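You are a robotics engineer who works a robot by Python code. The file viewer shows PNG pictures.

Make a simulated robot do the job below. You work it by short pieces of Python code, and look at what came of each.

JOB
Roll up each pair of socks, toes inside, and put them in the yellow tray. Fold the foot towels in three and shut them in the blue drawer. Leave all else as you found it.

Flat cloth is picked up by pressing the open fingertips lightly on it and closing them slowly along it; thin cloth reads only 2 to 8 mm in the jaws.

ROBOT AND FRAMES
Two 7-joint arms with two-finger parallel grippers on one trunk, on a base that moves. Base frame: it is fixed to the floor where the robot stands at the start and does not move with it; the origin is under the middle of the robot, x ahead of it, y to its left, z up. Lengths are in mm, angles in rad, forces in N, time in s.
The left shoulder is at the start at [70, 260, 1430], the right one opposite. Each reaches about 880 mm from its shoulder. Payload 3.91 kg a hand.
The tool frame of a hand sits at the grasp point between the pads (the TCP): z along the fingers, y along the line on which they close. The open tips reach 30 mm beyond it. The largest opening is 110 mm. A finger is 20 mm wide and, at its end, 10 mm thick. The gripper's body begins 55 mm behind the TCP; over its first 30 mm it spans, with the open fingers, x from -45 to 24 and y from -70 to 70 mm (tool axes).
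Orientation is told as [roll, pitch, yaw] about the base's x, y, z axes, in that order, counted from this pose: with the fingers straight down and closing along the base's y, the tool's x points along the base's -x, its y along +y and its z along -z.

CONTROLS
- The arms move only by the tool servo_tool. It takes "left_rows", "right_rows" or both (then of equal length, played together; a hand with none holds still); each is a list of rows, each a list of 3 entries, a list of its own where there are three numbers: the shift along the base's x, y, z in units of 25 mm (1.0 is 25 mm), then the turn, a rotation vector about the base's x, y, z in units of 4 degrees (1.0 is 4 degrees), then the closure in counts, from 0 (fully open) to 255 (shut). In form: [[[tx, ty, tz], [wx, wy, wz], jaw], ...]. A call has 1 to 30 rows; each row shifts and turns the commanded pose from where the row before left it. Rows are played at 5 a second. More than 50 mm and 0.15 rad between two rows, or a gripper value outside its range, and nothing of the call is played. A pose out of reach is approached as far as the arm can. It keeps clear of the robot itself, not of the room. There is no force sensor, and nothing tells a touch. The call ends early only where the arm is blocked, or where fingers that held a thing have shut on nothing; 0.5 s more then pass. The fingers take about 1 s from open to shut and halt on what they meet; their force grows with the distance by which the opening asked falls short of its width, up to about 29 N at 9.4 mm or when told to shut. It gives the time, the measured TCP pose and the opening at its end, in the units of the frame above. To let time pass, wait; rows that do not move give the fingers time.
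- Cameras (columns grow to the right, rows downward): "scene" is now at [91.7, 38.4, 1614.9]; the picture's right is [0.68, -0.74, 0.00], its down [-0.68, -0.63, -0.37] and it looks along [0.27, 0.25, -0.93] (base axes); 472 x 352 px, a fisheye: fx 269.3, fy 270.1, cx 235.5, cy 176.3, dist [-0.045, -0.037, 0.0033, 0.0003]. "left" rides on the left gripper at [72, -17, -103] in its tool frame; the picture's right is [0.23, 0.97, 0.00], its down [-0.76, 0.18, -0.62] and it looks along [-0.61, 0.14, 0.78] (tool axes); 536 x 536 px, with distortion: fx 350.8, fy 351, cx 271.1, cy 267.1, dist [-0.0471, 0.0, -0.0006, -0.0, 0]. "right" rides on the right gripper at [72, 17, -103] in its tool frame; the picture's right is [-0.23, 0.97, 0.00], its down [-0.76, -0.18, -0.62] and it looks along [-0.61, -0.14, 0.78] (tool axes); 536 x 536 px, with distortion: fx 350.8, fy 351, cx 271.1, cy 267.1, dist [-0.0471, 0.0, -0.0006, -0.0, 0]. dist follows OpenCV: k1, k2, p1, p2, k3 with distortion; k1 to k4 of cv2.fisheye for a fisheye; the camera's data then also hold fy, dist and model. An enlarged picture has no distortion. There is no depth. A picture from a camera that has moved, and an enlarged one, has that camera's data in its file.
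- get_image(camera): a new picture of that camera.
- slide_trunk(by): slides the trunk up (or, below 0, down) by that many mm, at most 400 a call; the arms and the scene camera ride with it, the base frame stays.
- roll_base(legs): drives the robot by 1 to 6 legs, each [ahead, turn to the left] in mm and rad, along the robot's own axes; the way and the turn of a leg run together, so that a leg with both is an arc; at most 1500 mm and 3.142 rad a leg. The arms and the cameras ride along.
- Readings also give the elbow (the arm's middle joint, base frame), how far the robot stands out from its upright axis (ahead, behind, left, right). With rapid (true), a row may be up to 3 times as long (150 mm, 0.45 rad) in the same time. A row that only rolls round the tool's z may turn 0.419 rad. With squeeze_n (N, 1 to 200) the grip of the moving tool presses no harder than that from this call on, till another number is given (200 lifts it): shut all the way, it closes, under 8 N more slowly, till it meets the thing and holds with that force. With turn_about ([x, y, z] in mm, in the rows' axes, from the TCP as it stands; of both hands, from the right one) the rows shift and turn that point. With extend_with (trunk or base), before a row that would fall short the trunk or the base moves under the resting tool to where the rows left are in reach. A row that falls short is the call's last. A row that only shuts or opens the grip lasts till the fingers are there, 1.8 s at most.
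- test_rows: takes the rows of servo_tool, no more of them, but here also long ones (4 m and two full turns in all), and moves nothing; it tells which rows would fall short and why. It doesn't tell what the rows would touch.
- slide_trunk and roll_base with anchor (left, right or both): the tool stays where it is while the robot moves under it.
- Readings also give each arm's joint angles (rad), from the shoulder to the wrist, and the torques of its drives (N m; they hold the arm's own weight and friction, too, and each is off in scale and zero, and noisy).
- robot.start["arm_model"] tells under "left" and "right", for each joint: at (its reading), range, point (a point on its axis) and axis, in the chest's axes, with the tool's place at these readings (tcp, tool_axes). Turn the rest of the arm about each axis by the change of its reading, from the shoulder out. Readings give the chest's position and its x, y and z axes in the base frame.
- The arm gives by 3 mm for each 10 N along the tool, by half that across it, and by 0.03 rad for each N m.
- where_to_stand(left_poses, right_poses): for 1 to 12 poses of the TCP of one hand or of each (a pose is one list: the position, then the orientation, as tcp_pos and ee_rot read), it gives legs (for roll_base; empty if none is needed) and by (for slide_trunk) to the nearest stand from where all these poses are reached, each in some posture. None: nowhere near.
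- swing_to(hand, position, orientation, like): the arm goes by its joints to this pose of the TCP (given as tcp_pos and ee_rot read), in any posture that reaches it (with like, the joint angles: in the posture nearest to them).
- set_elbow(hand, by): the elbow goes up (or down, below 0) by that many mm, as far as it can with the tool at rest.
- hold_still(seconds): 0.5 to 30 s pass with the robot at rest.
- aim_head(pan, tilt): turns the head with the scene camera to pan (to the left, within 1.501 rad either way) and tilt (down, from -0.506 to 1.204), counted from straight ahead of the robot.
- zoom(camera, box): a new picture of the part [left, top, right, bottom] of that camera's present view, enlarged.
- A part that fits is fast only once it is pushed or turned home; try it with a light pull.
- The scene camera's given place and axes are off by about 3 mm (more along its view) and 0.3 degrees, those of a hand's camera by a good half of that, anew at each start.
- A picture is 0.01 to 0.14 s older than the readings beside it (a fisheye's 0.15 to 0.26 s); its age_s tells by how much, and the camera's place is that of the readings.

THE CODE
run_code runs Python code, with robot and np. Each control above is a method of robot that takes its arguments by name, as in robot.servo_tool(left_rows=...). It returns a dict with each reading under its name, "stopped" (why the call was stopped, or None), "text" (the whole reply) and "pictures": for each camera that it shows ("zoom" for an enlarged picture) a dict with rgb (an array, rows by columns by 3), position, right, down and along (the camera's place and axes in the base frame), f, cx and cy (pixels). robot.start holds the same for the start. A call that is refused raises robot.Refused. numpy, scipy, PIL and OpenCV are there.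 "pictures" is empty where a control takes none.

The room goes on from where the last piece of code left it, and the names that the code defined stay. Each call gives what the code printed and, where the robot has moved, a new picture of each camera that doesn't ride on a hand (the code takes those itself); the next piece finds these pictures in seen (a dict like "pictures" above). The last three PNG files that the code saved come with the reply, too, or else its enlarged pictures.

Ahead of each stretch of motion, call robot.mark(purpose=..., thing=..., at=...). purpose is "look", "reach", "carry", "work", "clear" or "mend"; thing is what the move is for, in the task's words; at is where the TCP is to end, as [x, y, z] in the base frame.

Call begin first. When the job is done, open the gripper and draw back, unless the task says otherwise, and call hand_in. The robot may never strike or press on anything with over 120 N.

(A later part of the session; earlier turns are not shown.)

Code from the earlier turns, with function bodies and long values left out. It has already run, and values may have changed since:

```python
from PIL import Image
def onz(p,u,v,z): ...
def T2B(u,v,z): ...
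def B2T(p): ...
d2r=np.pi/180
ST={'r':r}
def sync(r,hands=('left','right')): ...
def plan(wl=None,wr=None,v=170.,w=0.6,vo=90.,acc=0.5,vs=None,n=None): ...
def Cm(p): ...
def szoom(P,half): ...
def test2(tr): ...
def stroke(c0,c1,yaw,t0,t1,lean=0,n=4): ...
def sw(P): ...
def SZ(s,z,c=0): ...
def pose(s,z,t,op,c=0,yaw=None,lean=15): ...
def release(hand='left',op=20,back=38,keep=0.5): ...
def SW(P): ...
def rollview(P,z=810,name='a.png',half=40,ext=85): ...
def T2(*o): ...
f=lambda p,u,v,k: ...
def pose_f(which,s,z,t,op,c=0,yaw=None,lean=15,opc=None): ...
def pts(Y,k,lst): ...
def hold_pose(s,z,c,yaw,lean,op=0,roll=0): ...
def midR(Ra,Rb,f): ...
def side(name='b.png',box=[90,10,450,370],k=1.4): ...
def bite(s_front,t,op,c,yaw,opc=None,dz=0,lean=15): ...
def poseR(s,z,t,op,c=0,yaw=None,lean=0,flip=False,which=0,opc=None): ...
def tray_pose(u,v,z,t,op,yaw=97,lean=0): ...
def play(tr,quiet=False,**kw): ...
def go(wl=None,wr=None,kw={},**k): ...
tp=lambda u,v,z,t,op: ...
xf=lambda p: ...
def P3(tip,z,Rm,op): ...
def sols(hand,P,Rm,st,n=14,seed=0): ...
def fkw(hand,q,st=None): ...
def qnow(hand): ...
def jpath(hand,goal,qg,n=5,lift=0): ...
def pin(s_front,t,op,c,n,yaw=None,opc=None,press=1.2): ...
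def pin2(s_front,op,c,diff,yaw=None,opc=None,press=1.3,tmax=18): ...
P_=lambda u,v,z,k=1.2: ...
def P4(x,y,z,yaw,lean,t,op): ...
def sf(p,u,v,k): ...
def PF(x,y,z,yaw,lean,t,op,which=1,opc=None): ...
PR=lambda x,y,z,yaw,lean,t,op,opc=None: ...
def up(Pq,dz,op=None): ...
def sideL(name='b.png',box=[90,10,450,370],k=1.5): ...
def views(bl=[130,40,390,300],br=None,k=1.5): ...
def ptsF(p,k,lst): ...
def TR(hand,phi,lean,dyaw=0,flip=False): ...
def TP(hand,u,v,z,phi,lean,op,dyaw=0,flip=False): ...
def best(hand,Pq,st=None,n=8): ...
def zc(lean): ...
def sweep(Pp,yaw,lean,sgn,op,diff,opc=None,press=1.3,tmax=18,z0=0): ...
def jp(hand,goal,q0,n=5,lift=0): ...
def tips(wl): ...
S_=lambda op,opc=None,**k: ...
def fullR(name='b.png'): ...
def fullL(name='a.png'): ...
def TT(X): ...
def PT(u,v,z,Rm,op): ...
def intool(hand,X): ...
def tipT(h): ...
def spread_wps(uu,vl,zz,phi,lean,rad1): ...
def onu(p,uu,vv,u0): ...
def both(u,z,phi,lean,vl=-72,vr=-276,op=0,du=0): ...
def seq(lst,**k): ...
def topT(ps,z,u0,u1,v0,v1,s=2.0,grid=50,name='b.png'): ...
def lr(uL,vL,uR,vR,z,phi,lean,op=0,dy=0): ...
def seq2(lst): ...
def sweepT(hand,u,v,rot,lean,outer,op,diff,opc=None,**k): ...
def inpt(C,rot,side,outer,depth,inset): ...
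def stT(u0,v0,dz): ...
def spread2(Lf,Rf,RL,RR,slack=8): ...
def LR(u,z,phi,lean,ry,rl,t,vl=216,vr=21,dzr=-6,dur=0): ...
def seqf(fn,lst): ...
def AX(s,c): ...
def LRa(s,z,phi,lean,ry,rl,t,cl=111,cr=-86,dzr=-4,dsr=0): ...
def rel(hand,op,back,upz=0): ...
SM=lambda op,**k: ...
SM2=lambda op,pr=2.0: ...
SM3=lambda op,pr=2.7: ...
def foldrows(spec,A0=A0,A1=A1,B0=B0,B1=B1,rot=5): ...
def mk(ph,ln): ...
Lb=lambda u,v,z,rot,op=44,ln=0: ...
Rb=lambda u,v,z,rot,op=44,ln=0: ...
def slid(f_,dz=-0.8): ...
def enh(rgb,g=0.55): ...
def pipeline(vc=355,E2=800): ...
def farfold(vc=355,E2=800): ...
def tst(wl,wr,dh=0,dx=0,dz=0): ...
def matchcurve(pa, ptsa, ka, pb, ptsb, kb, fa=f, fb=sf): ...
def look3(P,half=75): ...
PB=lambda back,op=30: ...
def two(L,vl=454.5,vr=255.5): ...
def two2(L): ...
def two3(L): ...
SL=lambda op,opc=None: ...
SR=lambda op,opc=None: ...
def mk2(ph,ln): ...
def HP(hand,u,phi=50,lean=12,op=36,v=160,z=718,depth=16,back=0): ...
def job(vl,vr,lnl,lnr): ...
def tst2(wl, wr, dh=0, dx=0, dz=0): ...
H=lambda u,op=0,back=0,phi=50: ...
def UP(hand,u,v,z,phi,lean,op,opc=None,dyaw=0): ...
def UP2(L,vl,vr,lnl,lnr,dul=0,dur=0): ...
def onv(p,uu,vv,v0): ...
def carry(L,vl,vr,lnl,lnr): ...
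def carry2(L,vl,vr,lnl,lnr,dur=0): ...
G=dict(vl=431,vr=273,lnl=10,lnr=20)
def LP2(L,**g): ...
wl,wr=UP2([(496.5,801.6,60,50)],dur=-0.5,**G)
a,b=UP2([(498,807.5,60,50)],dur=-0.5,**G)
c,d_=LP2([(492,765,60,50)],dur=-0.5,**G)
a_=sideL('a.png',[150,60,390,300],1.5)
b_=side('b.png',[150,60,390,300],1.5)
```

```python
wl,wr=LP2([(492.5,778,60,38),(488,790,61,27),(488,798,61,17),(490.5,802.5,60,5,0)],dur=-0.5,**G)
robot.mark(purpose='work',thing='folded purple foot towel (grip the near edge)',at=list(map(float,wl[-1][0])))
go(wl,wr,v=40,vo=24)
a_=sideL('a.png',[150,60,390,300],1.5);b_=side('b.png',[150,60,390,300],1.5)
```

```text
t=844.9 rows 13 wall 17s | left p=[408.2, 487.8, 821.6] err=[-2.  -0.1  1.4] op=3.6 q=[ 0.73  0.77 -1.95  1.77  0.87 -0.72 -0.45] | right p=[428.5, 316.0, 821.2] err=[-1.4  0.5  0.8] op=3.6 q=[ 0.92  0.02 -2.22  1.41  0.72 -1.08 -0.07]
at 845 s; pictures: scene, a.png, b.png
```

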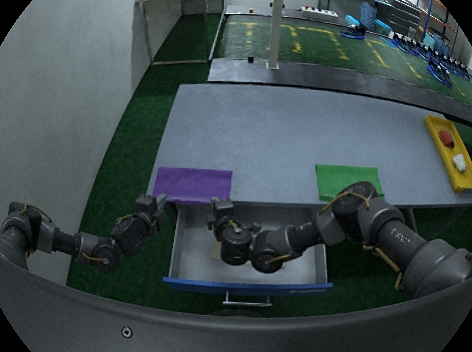

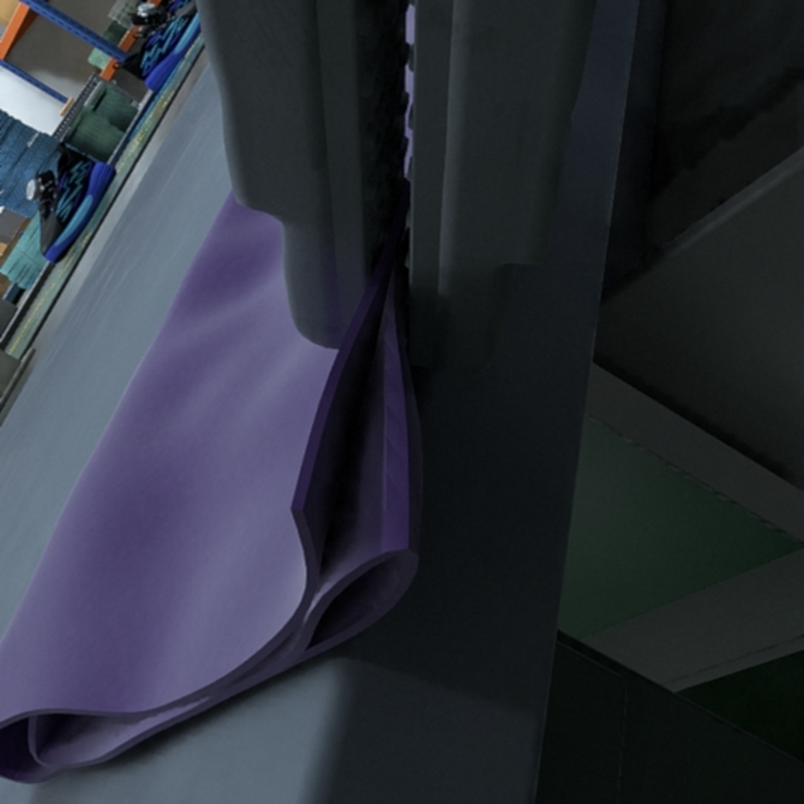

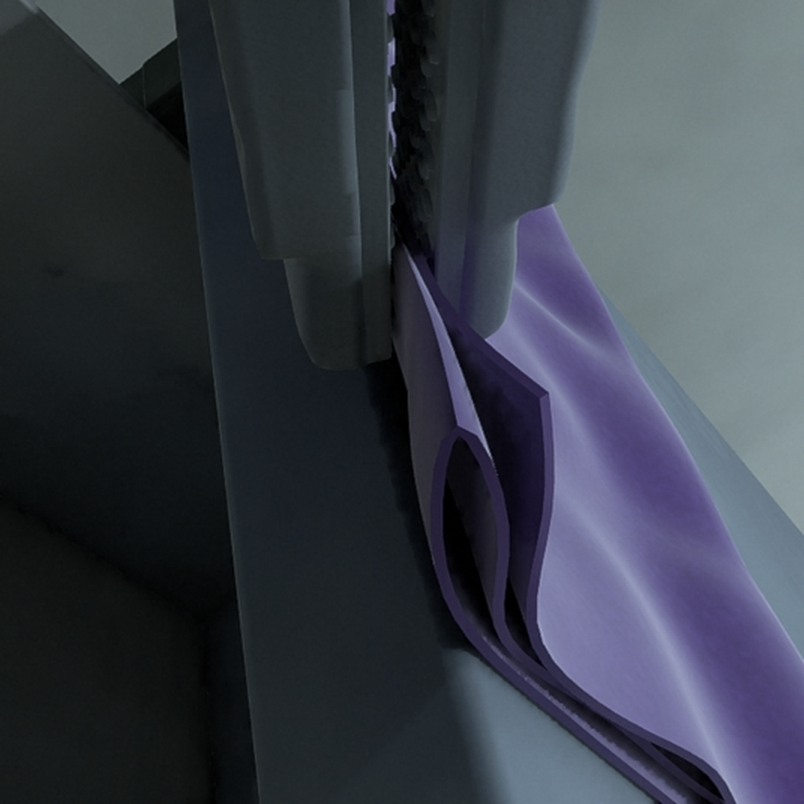

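```python
print(tipT('left'),tipT('right'))
def carry3(L,vl,vr):
    return [TP('left',u+s/2,vl+dv,z,ph,lnl,op,-np.degrees(s/(vl-vr))) for u,z,ph,dv,op,lnl,lnr,s in L],[TP('right',u-s/2,vr+dv,z,ph,lnr,op,np.degrees(s/(vl-vr))) for u,z,ph,dv,op,lnl,lnr,s in L]
wl,wr=carry3([(486,820,57,0,0,10,20,0),(480,872,47,-3,0,10,20,0),(462,922,38,-25,0,10,20,0),(448,912,35,-120,0,11,18,0),(450,870,35,-185,0,12,16,4),(458,822,35,-197,0,12,16,8)],431,273)
tr=plan(wl,wr,v=125);print(len(tr['left']),test2(tr))
robot.mark(purpose='carry',thing='folded purple foot towel (into the blue drawer)',at=list(map(float,TP('left',376,234,677,22,12,0)[0])))
go(wl,wr,v=125)
pl=fullL('a.png');pr=fullR('b.png')
z1=szoom(T2B(450,157,740),55);Image.fromarray(enh(z1['rgb'],0.7)).resize((900,900),Image.LANCZOS).save('c.png')
```

```text
[490.35 431.   805.47] [488.5  273.   806.26]
17 OK
 t=849.7 rows 17 wall 29s | left p=[412.4, 291.0, 847.1] err=[-1.6 -0.9  1.1] op=3.4 q=[ 1.2   0.31 -2.01  1.84 -0.59 -1.    1.  ] | right p=[424.4, 119.5, 846.0] err=[-1.5 -0.1  0.4] op=3.4 q=[ 0.69  0.61 -1.38  1.94 -0.44 -1.05  0.32]
at 851 s; pictures: scene, a.png, b.png, c.png
```

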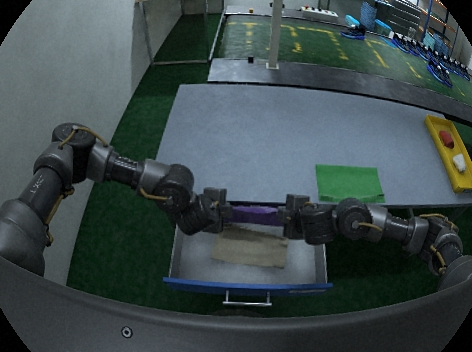

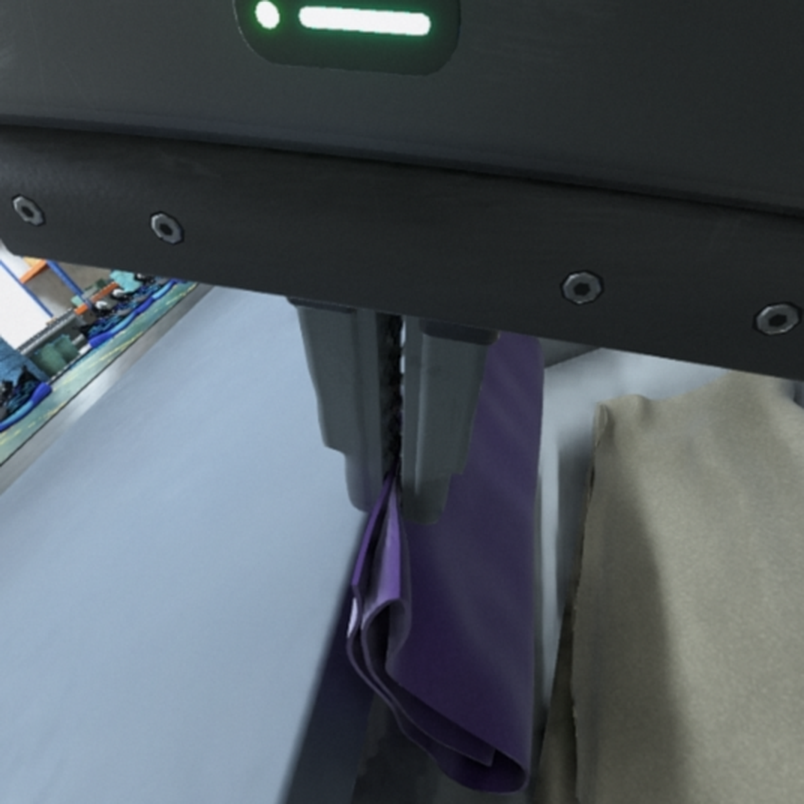

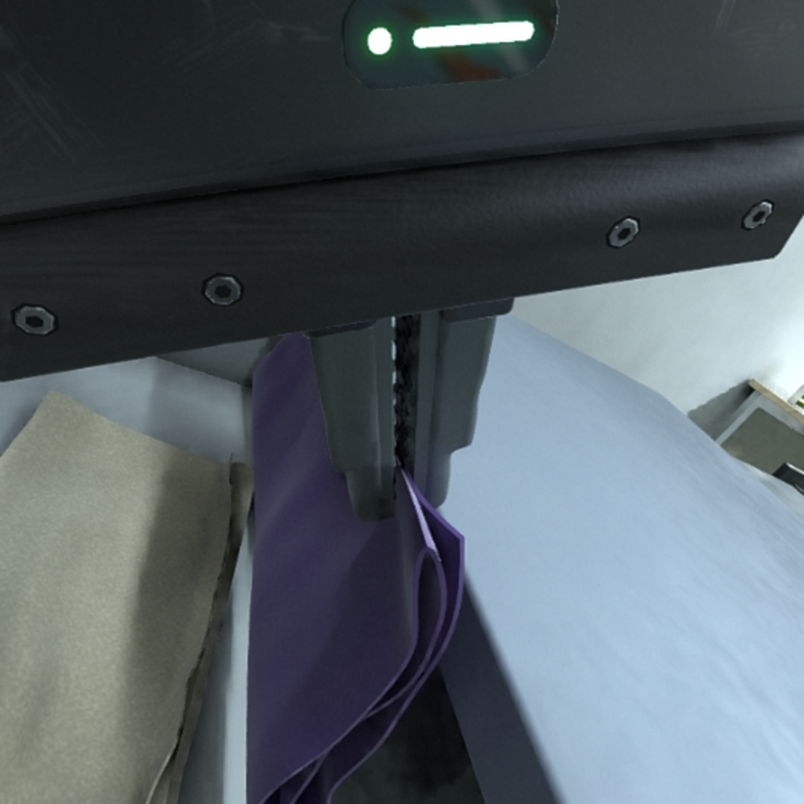

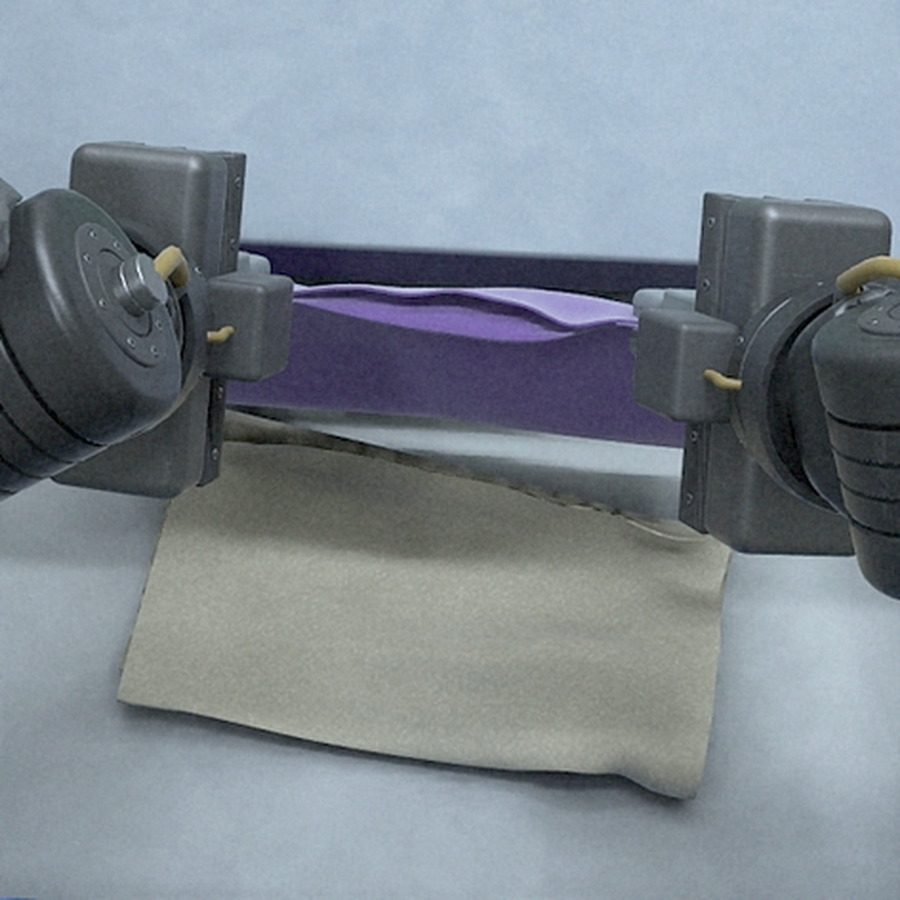

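```python
wl,wr=carry3([(472,802,35,-197,0,12,16,12),(473,780,34,-197,0,12,16,14),(452,764,32,-197,0,12,16,14),(420,742,28,-197,0,12,16,14),(391,713,24,-197,0,12,16,13),(372,685,21,-197,0,12,16,12)],431,273)
tr=plan(wl,wr,v=90);print(len(tr['left']),test2(tr))
go(wl,wr,v=90)
pl=fullL('a.png');pr=fullR('b.png')
z1=szoom(T2B(430,157,680),50);Image.fromarray(enh(z1['rgb'],0.7)).resize((900,900),Image.LANCZOS).save('c.png')
```

```text
13 OK
 t=853.6 rows 13 wall 24s | left p=[335.5, 281.9, 713.2] err=[-1.6 -0.8  0.8] op=3.4 q=[ 0.99  0.24 -2.14  1.58 -0.39 -0.79  0.88] | right p=[343.0, 110.3, 712.3] err=[-1.5  0.4  0.4] op=3.4 q=[ 0.52  0.55 -1.48  1.69 -0.3  -0.88  0.28]
at 854 s; pictures: scene, a.png, b.png, c.png
```

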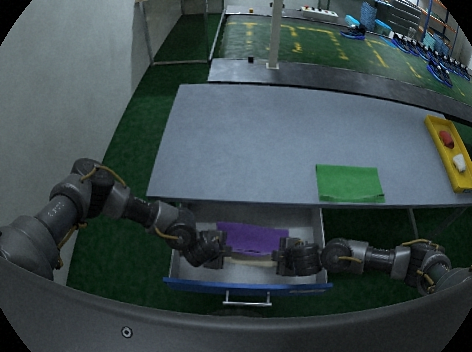

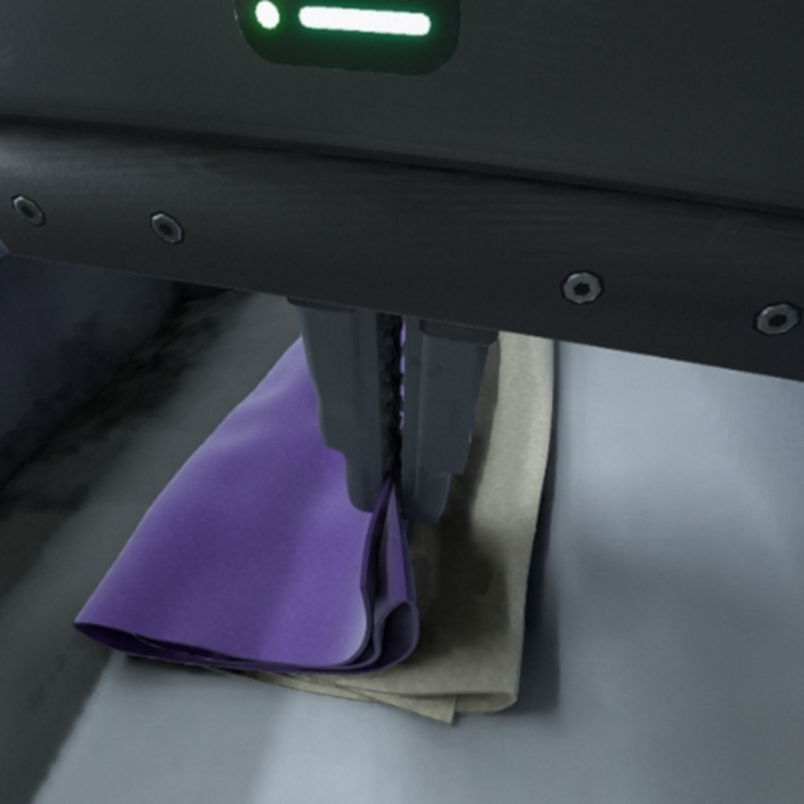

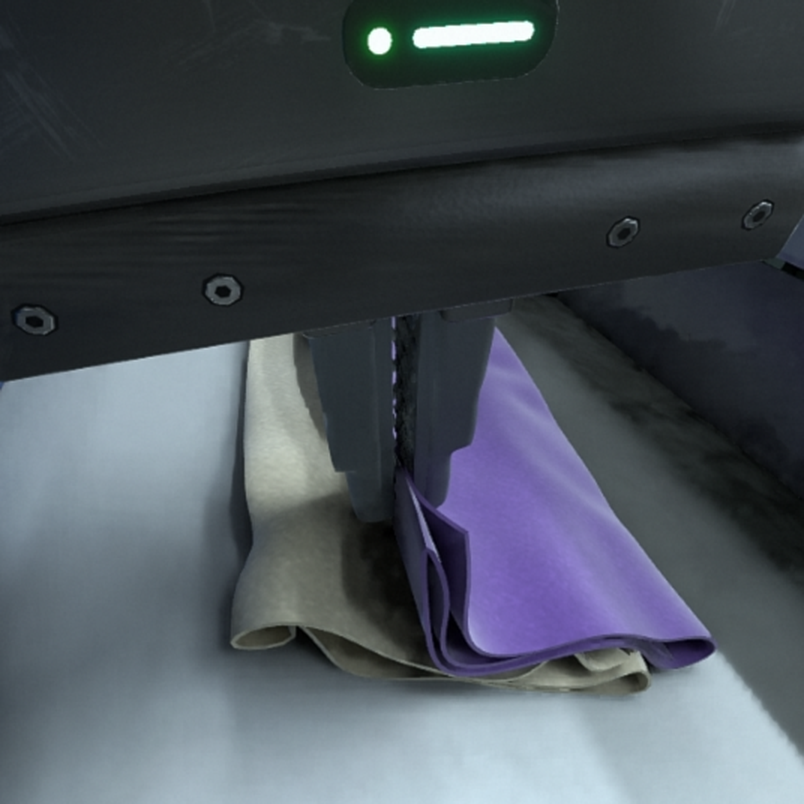

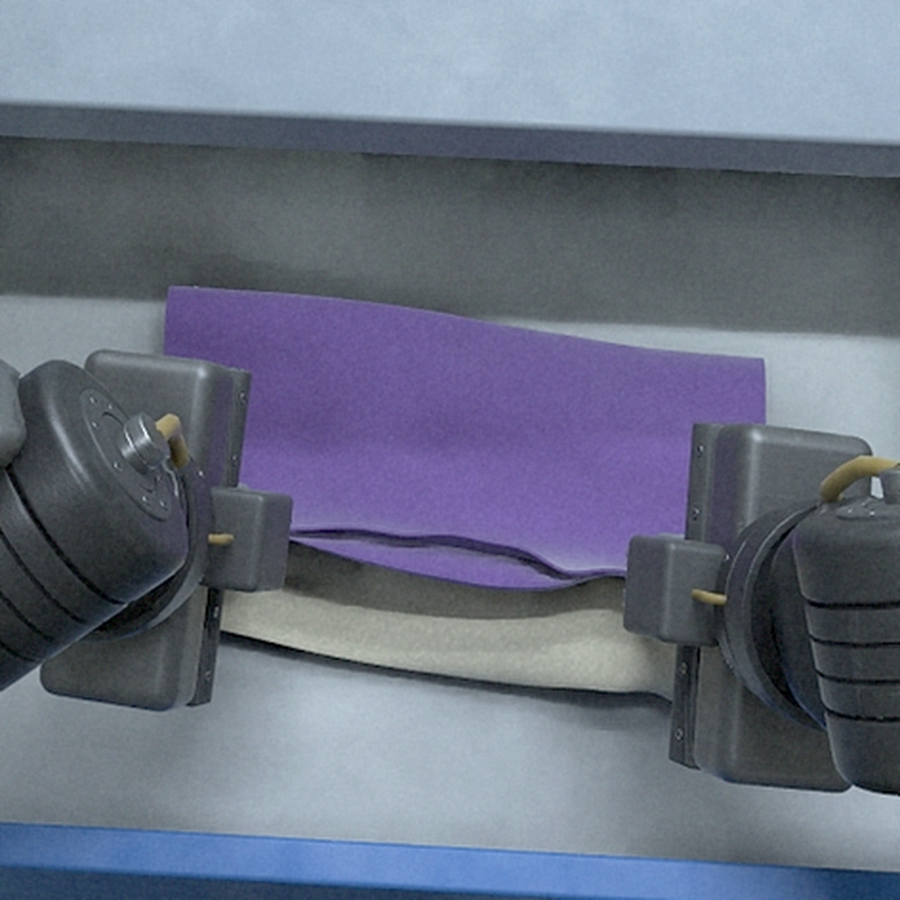

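```python
wl,wr=carry3([(364,676,19,-197,0,12,16,10)],431,273)
go(wl,wr,v=40)
wl,wr=carry3([(364,678,17,-197,14,12,16,10),(351,678,10,-197,19,12,16,8),(342,682,4,-197,21,12,16,5),(348,720,8,-197,26,12,16,3),(385,795,18,-200,32,14,14,0)],431,273)
tr=plan(wl,wr,vs=[30,40,40,100,150],vo=35);print(len(tr['left']),test2(tr))
robot.mark(purpose='clear',thing='folded purple foot towel',at=list(map(float,wl[-1][0])))
go(wl,wr,vs=[30,40,40,100,150],vo=35)
pl=fullL('a.png');pr=fullR('b.png')
z1=szoom(T2B(560,-180,805),45);topT([z1],805,460,680,-340,-20,3,20,'c.png')
```

```text
t=854.8 rows 4 wall 10s | left p=[326.7, 280.6, 704.5] err=[-2.3 -0.9  0.8] op=3.4 q=[ 0.97  0.24 -2.12  1.57 -0.41 -0.77  0.9 ] | right p=[337.1, 108.9, 704.1] err=[-1.5 -0.1  0.8] op=3.6 q=[ 0.52  0.55 -1.47  1.67 -0.35 -0.84  0.3 ]
12 OK
 t=857.6 rows 12 wall 16s | left p=[343.9, 280.2, 823.6] err=[-1.4 -0.7  0.9] op=30.4 q=[ 1.16  0.28 -1.96  1.87 -0.85 -0.8   1.32] | right p=[364.5, 109.7, 823.8] err=[-1.2  0.1  1.1] op=30.4 q=[ 0.71  0.55 -1.28  1.94 -1.11 -0.91  0.87]
at 858 s; pictures: scene, a.png, b.png, c.png
```

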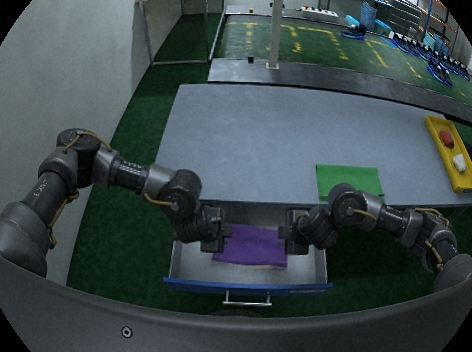

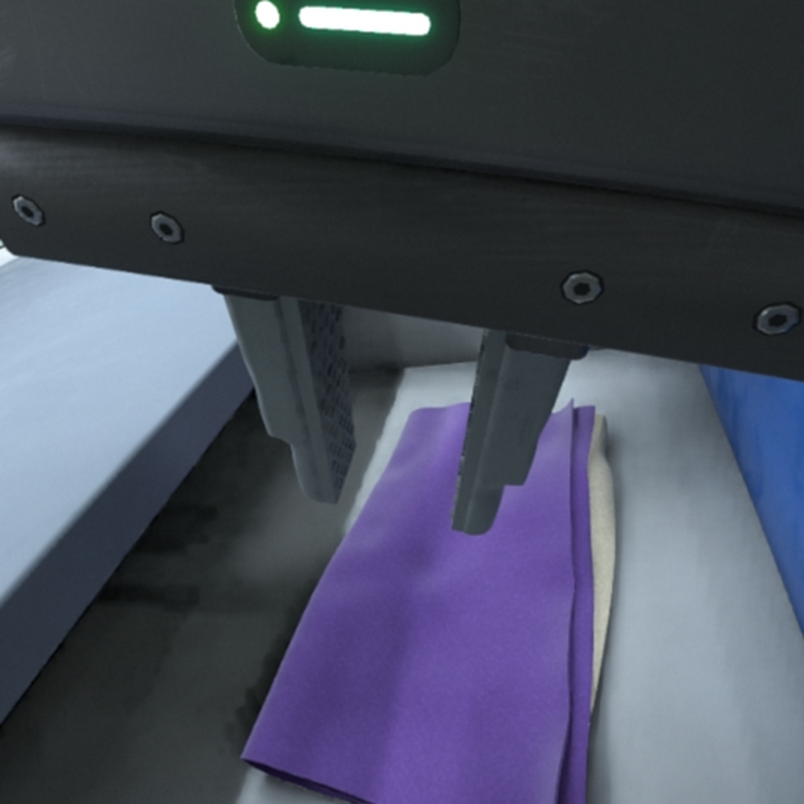

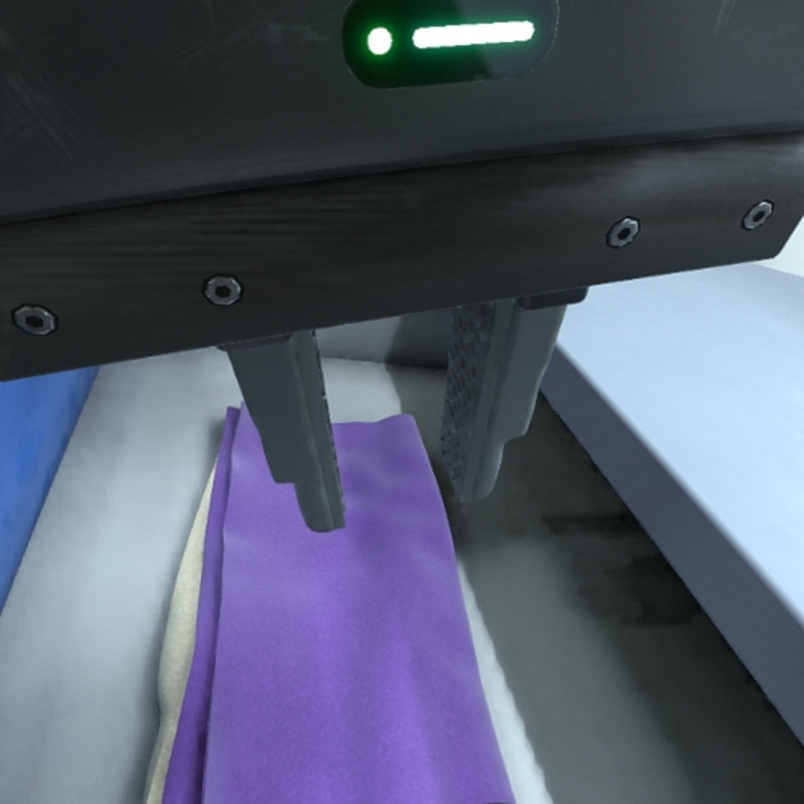

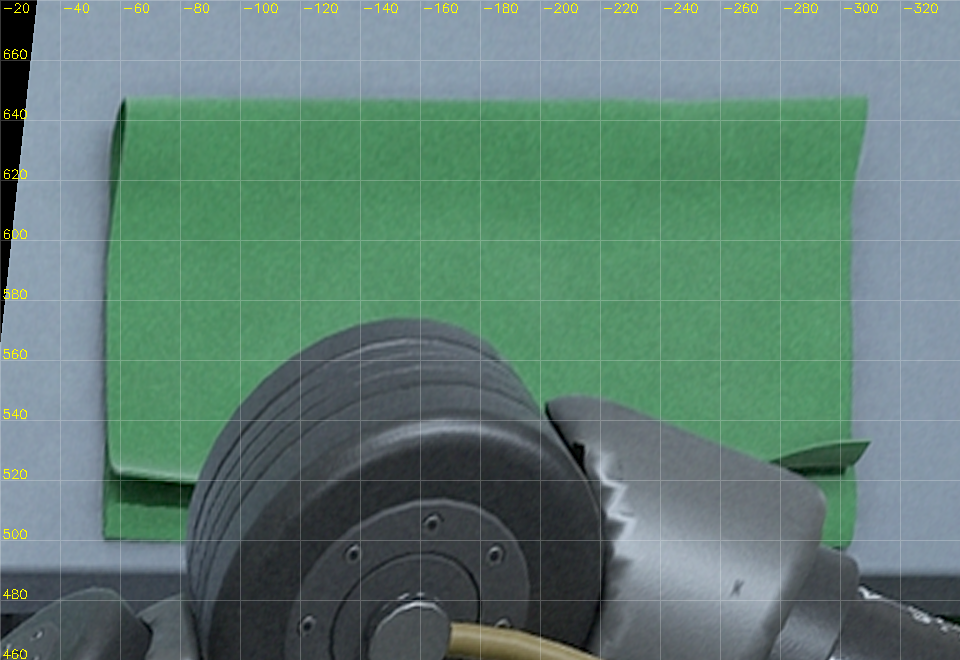

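```python
def bodypts(Pq):
    p,Rm,op=Pq;pts=[]
    for z_,ys,xs in [(-55,70,(-24,24)),(-85,70,(-24,24)),(-105,62,(-28,28))]:
        for y_ in (-ys,ys):
            for x_ in np.linspace(*xs,5): pts.append(p+Rm@np.array([x_,y_,z_]))
    for z_ in np.linspace(30,-55,12):
        th=10 if z_>12 else 18
        for s in(-1,1):
            for x_ in(-10,10): pts.append(p+Rm@np.array([x_,s*(op/2+th),z_]))
    for dx in(-18,18):
        for dz in(-18,18): 
            for sy in (-35,35): pts.append(p+Rm@np.array([72+dx,sy,-103+dz]))
    return np.array([B2T(q) for q in pts])
def wallclear(tr):
    m=1e9
    for Pq in tr:
        Q=bodypts(Pq)
        for v0,v1,u0,u1,zt in[(-74,-68,247,520,759),(383,389,247,520,759),(-86,403,233,248,766)]:
            dv=np.maximum(0,np.maximum(v0-Q[:,1],Q[:,1]-v1));du=np.maximum(0,np.maximum(u0-Q[:,0],Q[:,0]-u1));dz=np.maximum(0,Q[:,2]-zt)
            m=min(m,np.sqrt(dv**2+du**2+dz**2).min())
    return round(m,1)
for lnl,lnr in [(22,8),(28,6),(34,4)]:
    G=dict(vl=-108,vr=-250,lnl=lnl,lnr=lnr)
    a,b=UP2([(528,852,25,46),(531,825,25,46),(531,801.8,25,46),(515,801.6,40,46),(496.5,801.6,52,46)],**G);c,d_=LP2([(492,770,52,46),(490,802.5,56,5)],**G)
    e_,f_=carry3([(480,872,47,3,0,lnl,lnr,0),(462,922,38,25,0,lnl,lnr,0),(448,912,35,180,0,20,10,0),(458,822,35,330,0,14,12,8),(372,690,21,330,0,14,12,12)],-108,-250)
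    wl=[TP('left',440,60,850,22,20,40)]+a+c+e_;wr=[TP('right',440,-90,850,22,11,40)]+b+d_+f_
    tr=plan(wl,wr,v=200);print(lnl,lnr,len(tr['left']),test2(tr),wallclear(tr['left']),wallclear(tr['right']))
```

```text
22 8 37 row 5, 6, 7, 8, 9, 10, 11 (row 5: the arm would meet the robot's body; short by 38.0 mm and 0.017 rad; another posture of the arm  17.4 10.5
28 6 37 row 5, 6, 7, 8, 9, 10, 11 (row 5: the arm would meet the robot's body; short by 20.0 mm and 0.017 rad; another posture of the arm  14.9 10.5
34 4 37 row 6, 7, 8, 9, 10 (row 6: the arm would meet the robot's body; short by 51.0 mm and 0.035 rad; another posture of the arm reaches 12.4 10.5
at 858 s; pictures: scene
```

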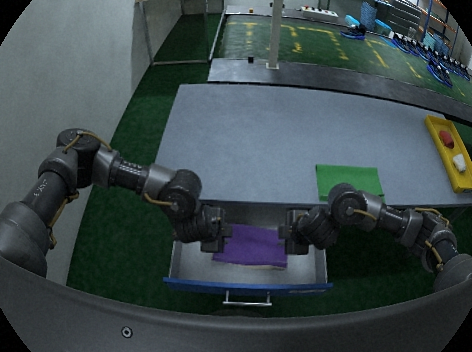

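```python
def greenseq(lnl,lnr,ph0=25):
    G=dict(vl=-108,vr=-250,lnl=lnl,lnr=lnr)
    a,b=UP2([(528,852,ph0,46),(531,801.8,ph0,46),(496.5,801.6,52,46)],**G);c,d_=LP2([(492,770,52,46),(490,802.5,56,5)],**G)
    e_,f_=carry3([(480,872,47,3,0,lnl,lnr,0),(462,922,38,25,0,lnl,lnr,0),(448,912,35,180,0,20,10,0),(458,822,35,330,0,14,12,8),(372,690,21,330,0,14,12,12)],-108,-250)
    return [TP('left',440,60,850,22,20,40)]+a+c+e_,[TP('right',440,-90,850,22,11,40)]+b+d_+f_
for dh,dz in [(0,-40),(0,-80),(-0.12,0),(-0.2,0),(-0.28,0)]:
    for lnl in (20,28,36):
        print(dh,dz,lnl,tst2(*greenseq(lnl,8),dh,0,dz)[:100])
for lnl in (40,46): print(lnl,tst2(*greenseq(lnl,8))[:100])
```

```text
0 -40 20 row 6, 7, 8, 9, 10, 11, 12 (row 6: the arm would meet the robot's body; short by 40.0 mm and 0.017 r
0 -40 28 row 6, 7, 8, 9, 10, 15, 16 (row 6: the arm would meet the robot's body; short by 18.0 mm and 0.017 r
0 -40 36 row 7, 8, 9, 10 (row 7: the arm would meet the robot's body; short by 18.0 mm and 0.017 rad; another
0 -80 20 row 6, 7, 8, 9, 10, 11, 12, 13 (row 6: the arm would meet the robot's body; short by 24.0 mm and 0.0
0 -80 28 row 7, 8, 9, 10, 11, 14 (row 7: the arm would meet the robot's body; short by 30.0 mm and 0.017 rad;
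0 -80 36 OK
-0.12 0 20 row 6, 7, 8, 9, 10 (row 6: the arm would meet the robot's body; short by 43.0 mm and 0.017 rad; anot
-0.12 0 28 row 8, 9 (row 8: the arm would meet the robot's body; short by 12.0 mm and 0.122 rad; another postur
-0.12 0 36 OK
-0.2 0 20 OK
-0.2 0 28 OK
-0.2 0 36 OK
-0.28 0 20 OK
-0.28 0 28 OK
-0.28 0 36 OK
40 row 7, 8, 9, 10 (row 7: the arm would meet the robot's body; short by 41.0 mm and 0.052 rad; another
46 row 7, 8, 9, 10 (row 7: the arm would meet the robot's body; short by 24.0 mm and 0.035 rad; another
at 858 s; pictures: scene
```

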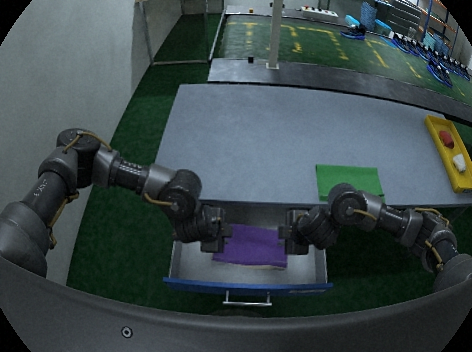

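```python
G=dict(vl=-108,vr=-250,lnl=22,lnr=8)
a,b=UP2([(530,850,25,46),(533,826,25,46)],**G)
robot.mark(purpose='reach',thing='folded green foot towel (near edge)',at=list(map(float,a[-1][0])))
r=robot.roll_base(legs=[[0,-0.25]]);ST['r']=r;sync(r);print(r['stopped'],r['robot x, y, heading'],tipT('left'),tipT('right'))
wl=[TP('left',450,10,848,22,19,40)]+a;wr=[TP('right',435,-140,848,22,11,40)]+b
tr=plan(wl,wr,vs=[200,200,80]);print(len(tr['left']),test2(tr),wallclear(tr['left']),wallclear(tr['right']))
go(wl,wr,vs=[200,200,80])
pl=fullL('a.png');pr=fullR('b.png')
z1=szoom(T2B(430,157,680),60);topT([z1],668,280,560,-20,340,2.6,20,'c.png')
```

```text
None [-59.4, 179.3, -0.129] [380.93 124.88 795.28] [342.89 -27.41 795.55]
12 OK 49.7 43.8
 t=862.1 rows 12 wall 3s | left p=[507.1, -37.3, 844.9] err=[0.3 0.1 0.3] op=44.3 q=[ 1.18 -0.25 -1.87  0.9  -0.67 -0.49  1.16] | right p=[525.7, -193.4, 844.6] err=[0.2 0.3 0.2] op=44.5 q=[ 0.95  0.67 -1.2   1.25 -0.88 -0.33 -0.02]
at 862 s; pictures: scene, a.png, b.png, c.png
```

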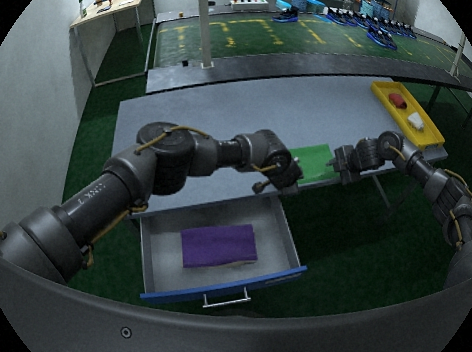

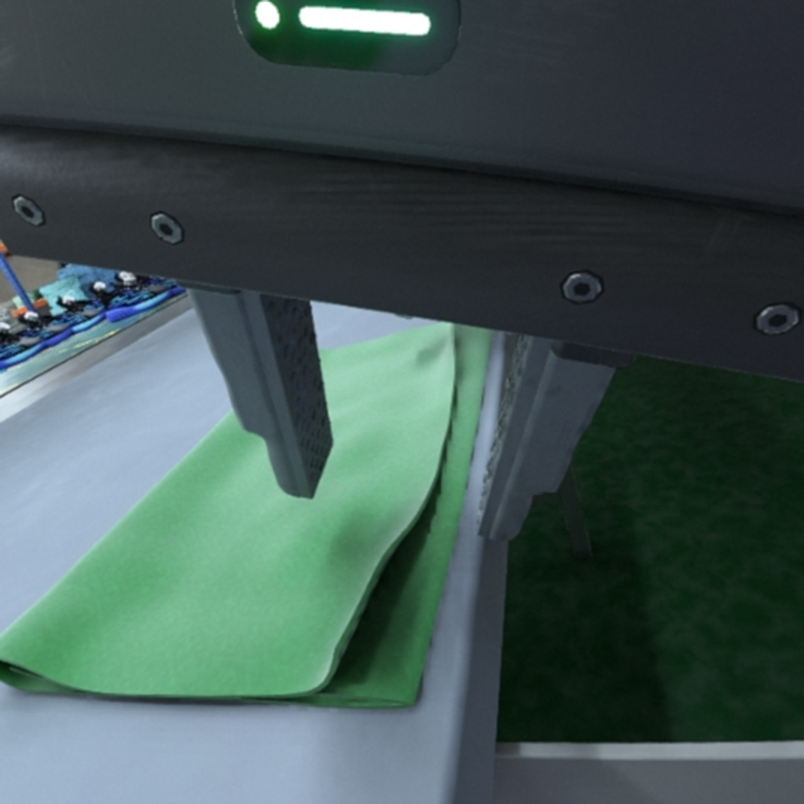

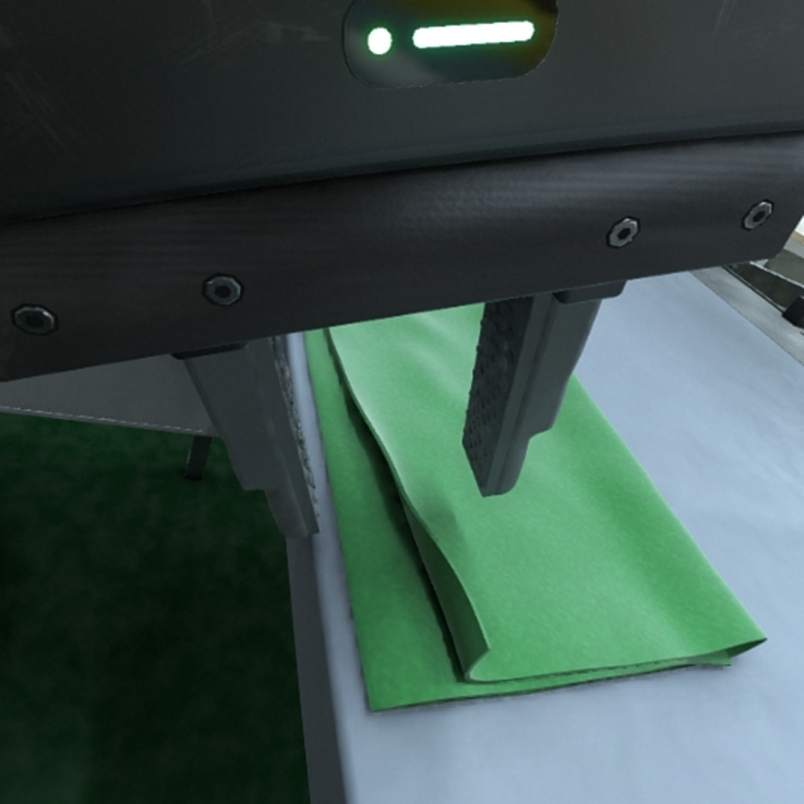

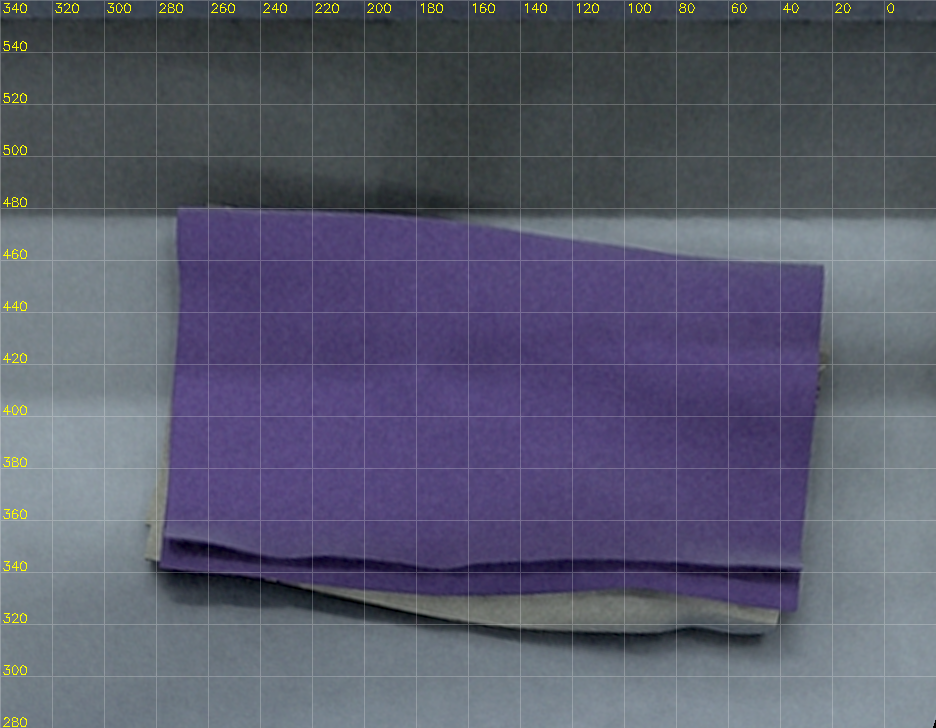

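```python
print('L end',[np.round(onv(*sf(pl,*q,1.5),-56),1) for q in [(415,706),(315,695),(335,655)]])
print('R end',[np.round(onv(*sf(pr,*q,1.5),-302),1) for q in [(370,711),(466,680),(491,648)]])
print('L flap edge',[np.round(B2T(onz(*sf(pl,*q,1.5),812)),1) for q in [(362,610),(385,560),(415,522),(438,475)]])
print('R flap edge',[np.round(B2T(onz(*sf(pr,*q,1.5),814)),1) for q in [(462,590),(435,540),(410,500),(385,448)]])
print('F1',[np.round(B2T(onz(*sf(pl,*q,1.5),803)),1) for q in [(440,600),(457,520)]],[np.round(B2T(onz(*sf(pr,*q,1.5),803)),1) for q in [(350,600),(335,510)]])
print('edge',np.round(B2T(onz(*sf(pl,464,680,1.5),800)),1),np.round(B2T(onz(*sf(pr,333,700,1.5),800)),1))
```

```text
L end [array([502.5, -56. , 798.3]), array([525.6, -56. , 802.4]), array([514.6, -56. , 815.7])]
R end [array([ 501.3, -302. ,  797.6]), array([ 520.6, -302. ,  811.3]), array([ 517.7, -302. ,  828.2])]
L flap edge [array([514.3, -71.1, 812. ]), array([512.4, -87.2, 812. ]), array([ 506.8, -101. ,  812. ]), array([ 503.3, -122.4,  812. ])]
R flap edge [array([ 526. , -280.3,  814. ]), array([ 522.6, -264.8,  814. ]), array([ 518.5, -251. ,  814. ]), array([ 515.1, -230.4,  814. ])]
F1 [array([499.2, -80.7, 803. ]), array([ 498.4, -110.7,  803. ])] [array([ 498.8, -276.6,  803. ]), array([ 499.1, -247.8,  803. ])]
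edge [491.6 -60.8 800. ] [ 491.6 -299.6  800. ]
at 862 s; pictures: none, as the robot has not moved
```

```python
G=dict(vl=-108,vr=-237,lnl=22,lnr=9)
wl,wr=UP2([(530,820,25,50),(529,808,25,50),(529,802.1,25,50)],dur=2.5,**G)
a,b=UP2([(518,802.0,35,50),(506,802.0,46,50),(494.5,802.0,54,50)],dur=2.5,**G)
a2,b2=UP2([(496,808,54,50)],dur=2.5,**G);c,d_=LP2([(489,767,54,50)],**G)
tr=plan(wl+a+a2+c,wr+b+b2+d_);print(test2(tr),wallclear(tr['left']),wallclear(tr['right']))
assert wallclear(tr['left'])>6
go(wl,wr,vs=[50,45,16])
robot.mark(purpose='work',thing='folded green foot towel (draw its edge over the table edge)',at=list(map(float,a[-1][0])))
go(a,b,v=45,w=0.35)
robot.mark(purpose='reach',thing='folded green foot towel (fingers under the near edge)',at=list(map(float,c[-1][0])))
go(a2+c,b2+d_,v=40)
a_=sideL('a.png',[150,60,390,300],1.5);b_=side('b.png',[150,60,390,300],1.5)
```

```text
OK 15.5 153.1
 t=863.8 rows 8 wall 4s | left p=[501.0, -38.1, 820.6] err=[-0.1 -0.1  0.7] op=50.6 q=[ 1.13 -0.27 -1.9   0.83 -0.61 -0.48  1.12] | right p=[520.2, -181.4, 820.1] err=[-0.5  0.3  0.4] op=50.6 q=[ 0.9   0.65 -1.21  1.23 -0.82 -0.32 -0.05]
 t=866.3 rows 10 wall 15s | left p=[462.7, -42.2, 800.7] err=[-0.   0.4  0.5] op=50.4 q=[ 0.99 -0.32 -2.19  0.94 -0.17 -1.04  0.91] | right p=[482.7, -186.3, 800.3] err=[ 0.3 -0.1  0.3] op=50.6 q=[ 0.56  0.8  -1.24  1.45  0.02 -0.26 -0.42]
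 t=868.0 rows 7 wall 11s | left p=[486.5, -39.9, 805.3] err=[ 0.1 -0.1 -0.3] op=50.4 q=[ 0.98 -0.29 -2.11  0.9  -0.09 -1.    0.76] | right p=[503.5, -183.6, 805.1] err=[-0.2  0.1 -0.4] op=50.4 q=[ 0.6   0.77 -1.23  1.41 -0.02 -0.25 -0.4 ]
at 868 s; pictures: scene, a.png, b.png
```

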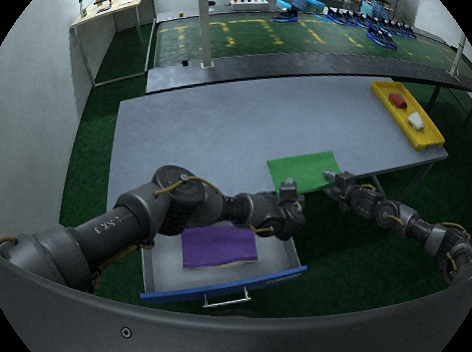

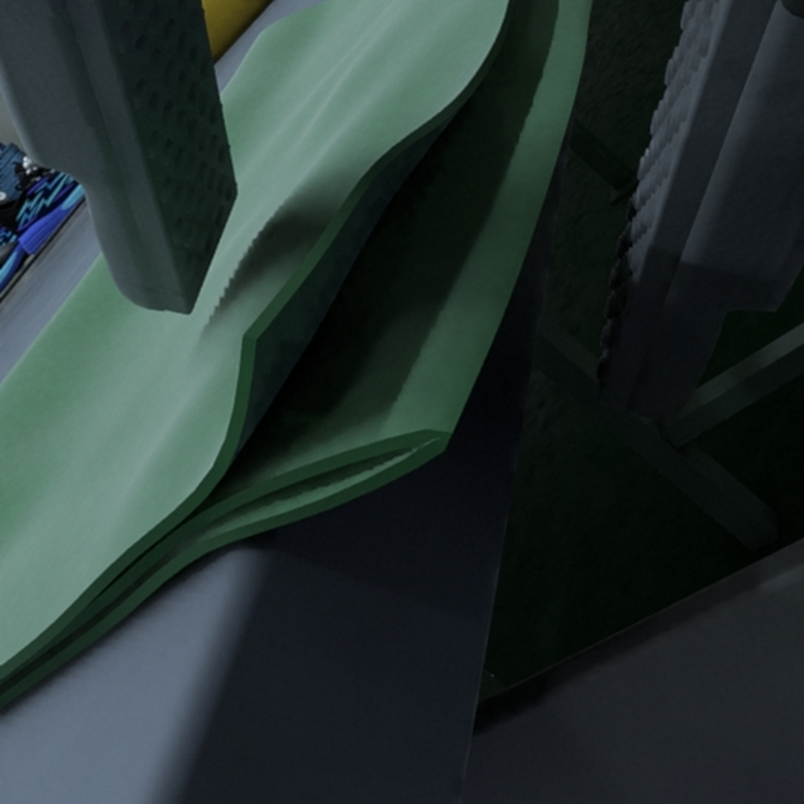

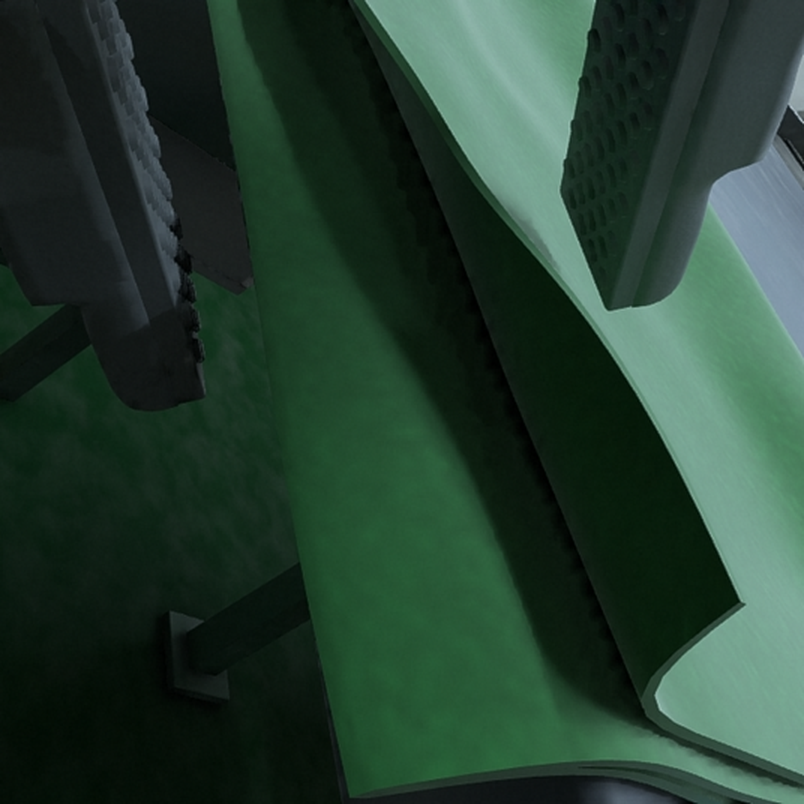

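```python
print('L',[np.round(onv(*sf(a_,*q,1.5),-56),1) for q in [(448,445),(350,480),(225,545),(200,500),(248,340)]])
print('R',[np.round(onv(*sf(b_,*q,1.5),-302),1) for q in [(349,796),(470,775),(600,770),(650,700),(742,603)]])
print('L nose at grip',[np.round(onv(*sf(a_,*q,1.5),-108),1) for q in [(530,240),(550,180),(572,110)]])
print('R nose at grip',[np.round(onv(*sf(b_,*q,1.5),-237),1) for q in [(272,390),(260,310),(250,240),(238,165)]])
print('R flap at grip',[np.round(onv(*sf(b_,*q,1.5),-237),1) for q in [(560,280),(520,235),(470,175),(430,110)]])
print('L tip',np.round(onv(*sf(a_,597,403,1.5),-98.5),1),'R tip',np.round(onv(*sf(b_,205,398,1.5),-247),1))
```

```text
L [array([470.4, -56. , 795.5]), array([479.9, -56. , 797.9]), array([495.4, -56. , 799.8]), array([492.7, -56. , 804.6]), array([474.9, -56. , 812.6])]
R [array([ 471.3, -302. ,  790.2]), array([ 478.7, -302. ,  796.2]), array([ 490.9, -302. ,  800.9]), array([ 482. , -302. ,  810.8]), array([ 473.8, -302. ,  822.7])]
L nose at grip [array([ 481.5, -108. ,  783.5]), array([ 473.5, -108. ,  788. ]), array([ 464.8, -108. ,  793. ])]
R nose at grip [array([ 505. , -237. ,  764.4]), array([ 490.8, -237. ,  775.3]), array([ 480. , -237. ,  783.6]), array([ 469.8, -237. ,  791.3])]
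R flap at grip [array([ 520.1, -237. ,  804.4]), array([ 507.4, -237. ,  806. ]), array([ 492.9, -237. ,  808.1]), array([ 480.4, -237. ,  811.2])]
L tip [487.1 -98.5 765.3] R tip [ 487.5 -247.   767.2]
at 868 s; pictures: none, as the robot has not moved
```

```python
wl,wr=LP2([(489.5,777,55,39),(485.5,789,57,28),(486,798.5,58,17),(490,803.5,58,5,0)],**G)
robot.mark(purpose='work',thing='folded green foot towel (grip the near edge)',at=list(map(float,wl[-1][0])))
go(wl,wr,v=40,vo=24)
a_=sideL('a.png',[150,60,390,300],1.5);b_=side('b.png',[150,60,390,300],1.5)
```

```text
t=882.3 rows 13 wall 100s | left p=[472.9, -41.1, 822.3] err=[-0.   0.3  0.1] op=4.0 q=[ 1.   -0.29 -2.16  1.   -0.05 -1.12  0.75] | right p=[490.2, -185.4, 822.2] err=[ 0.  -0.1  0.1] op=2.9 q=[ 0.55  0.82 -1.22  1.5   0.06 -0.25 -0.44]
at 882 s; pictures: scene, a.png, b.png
```

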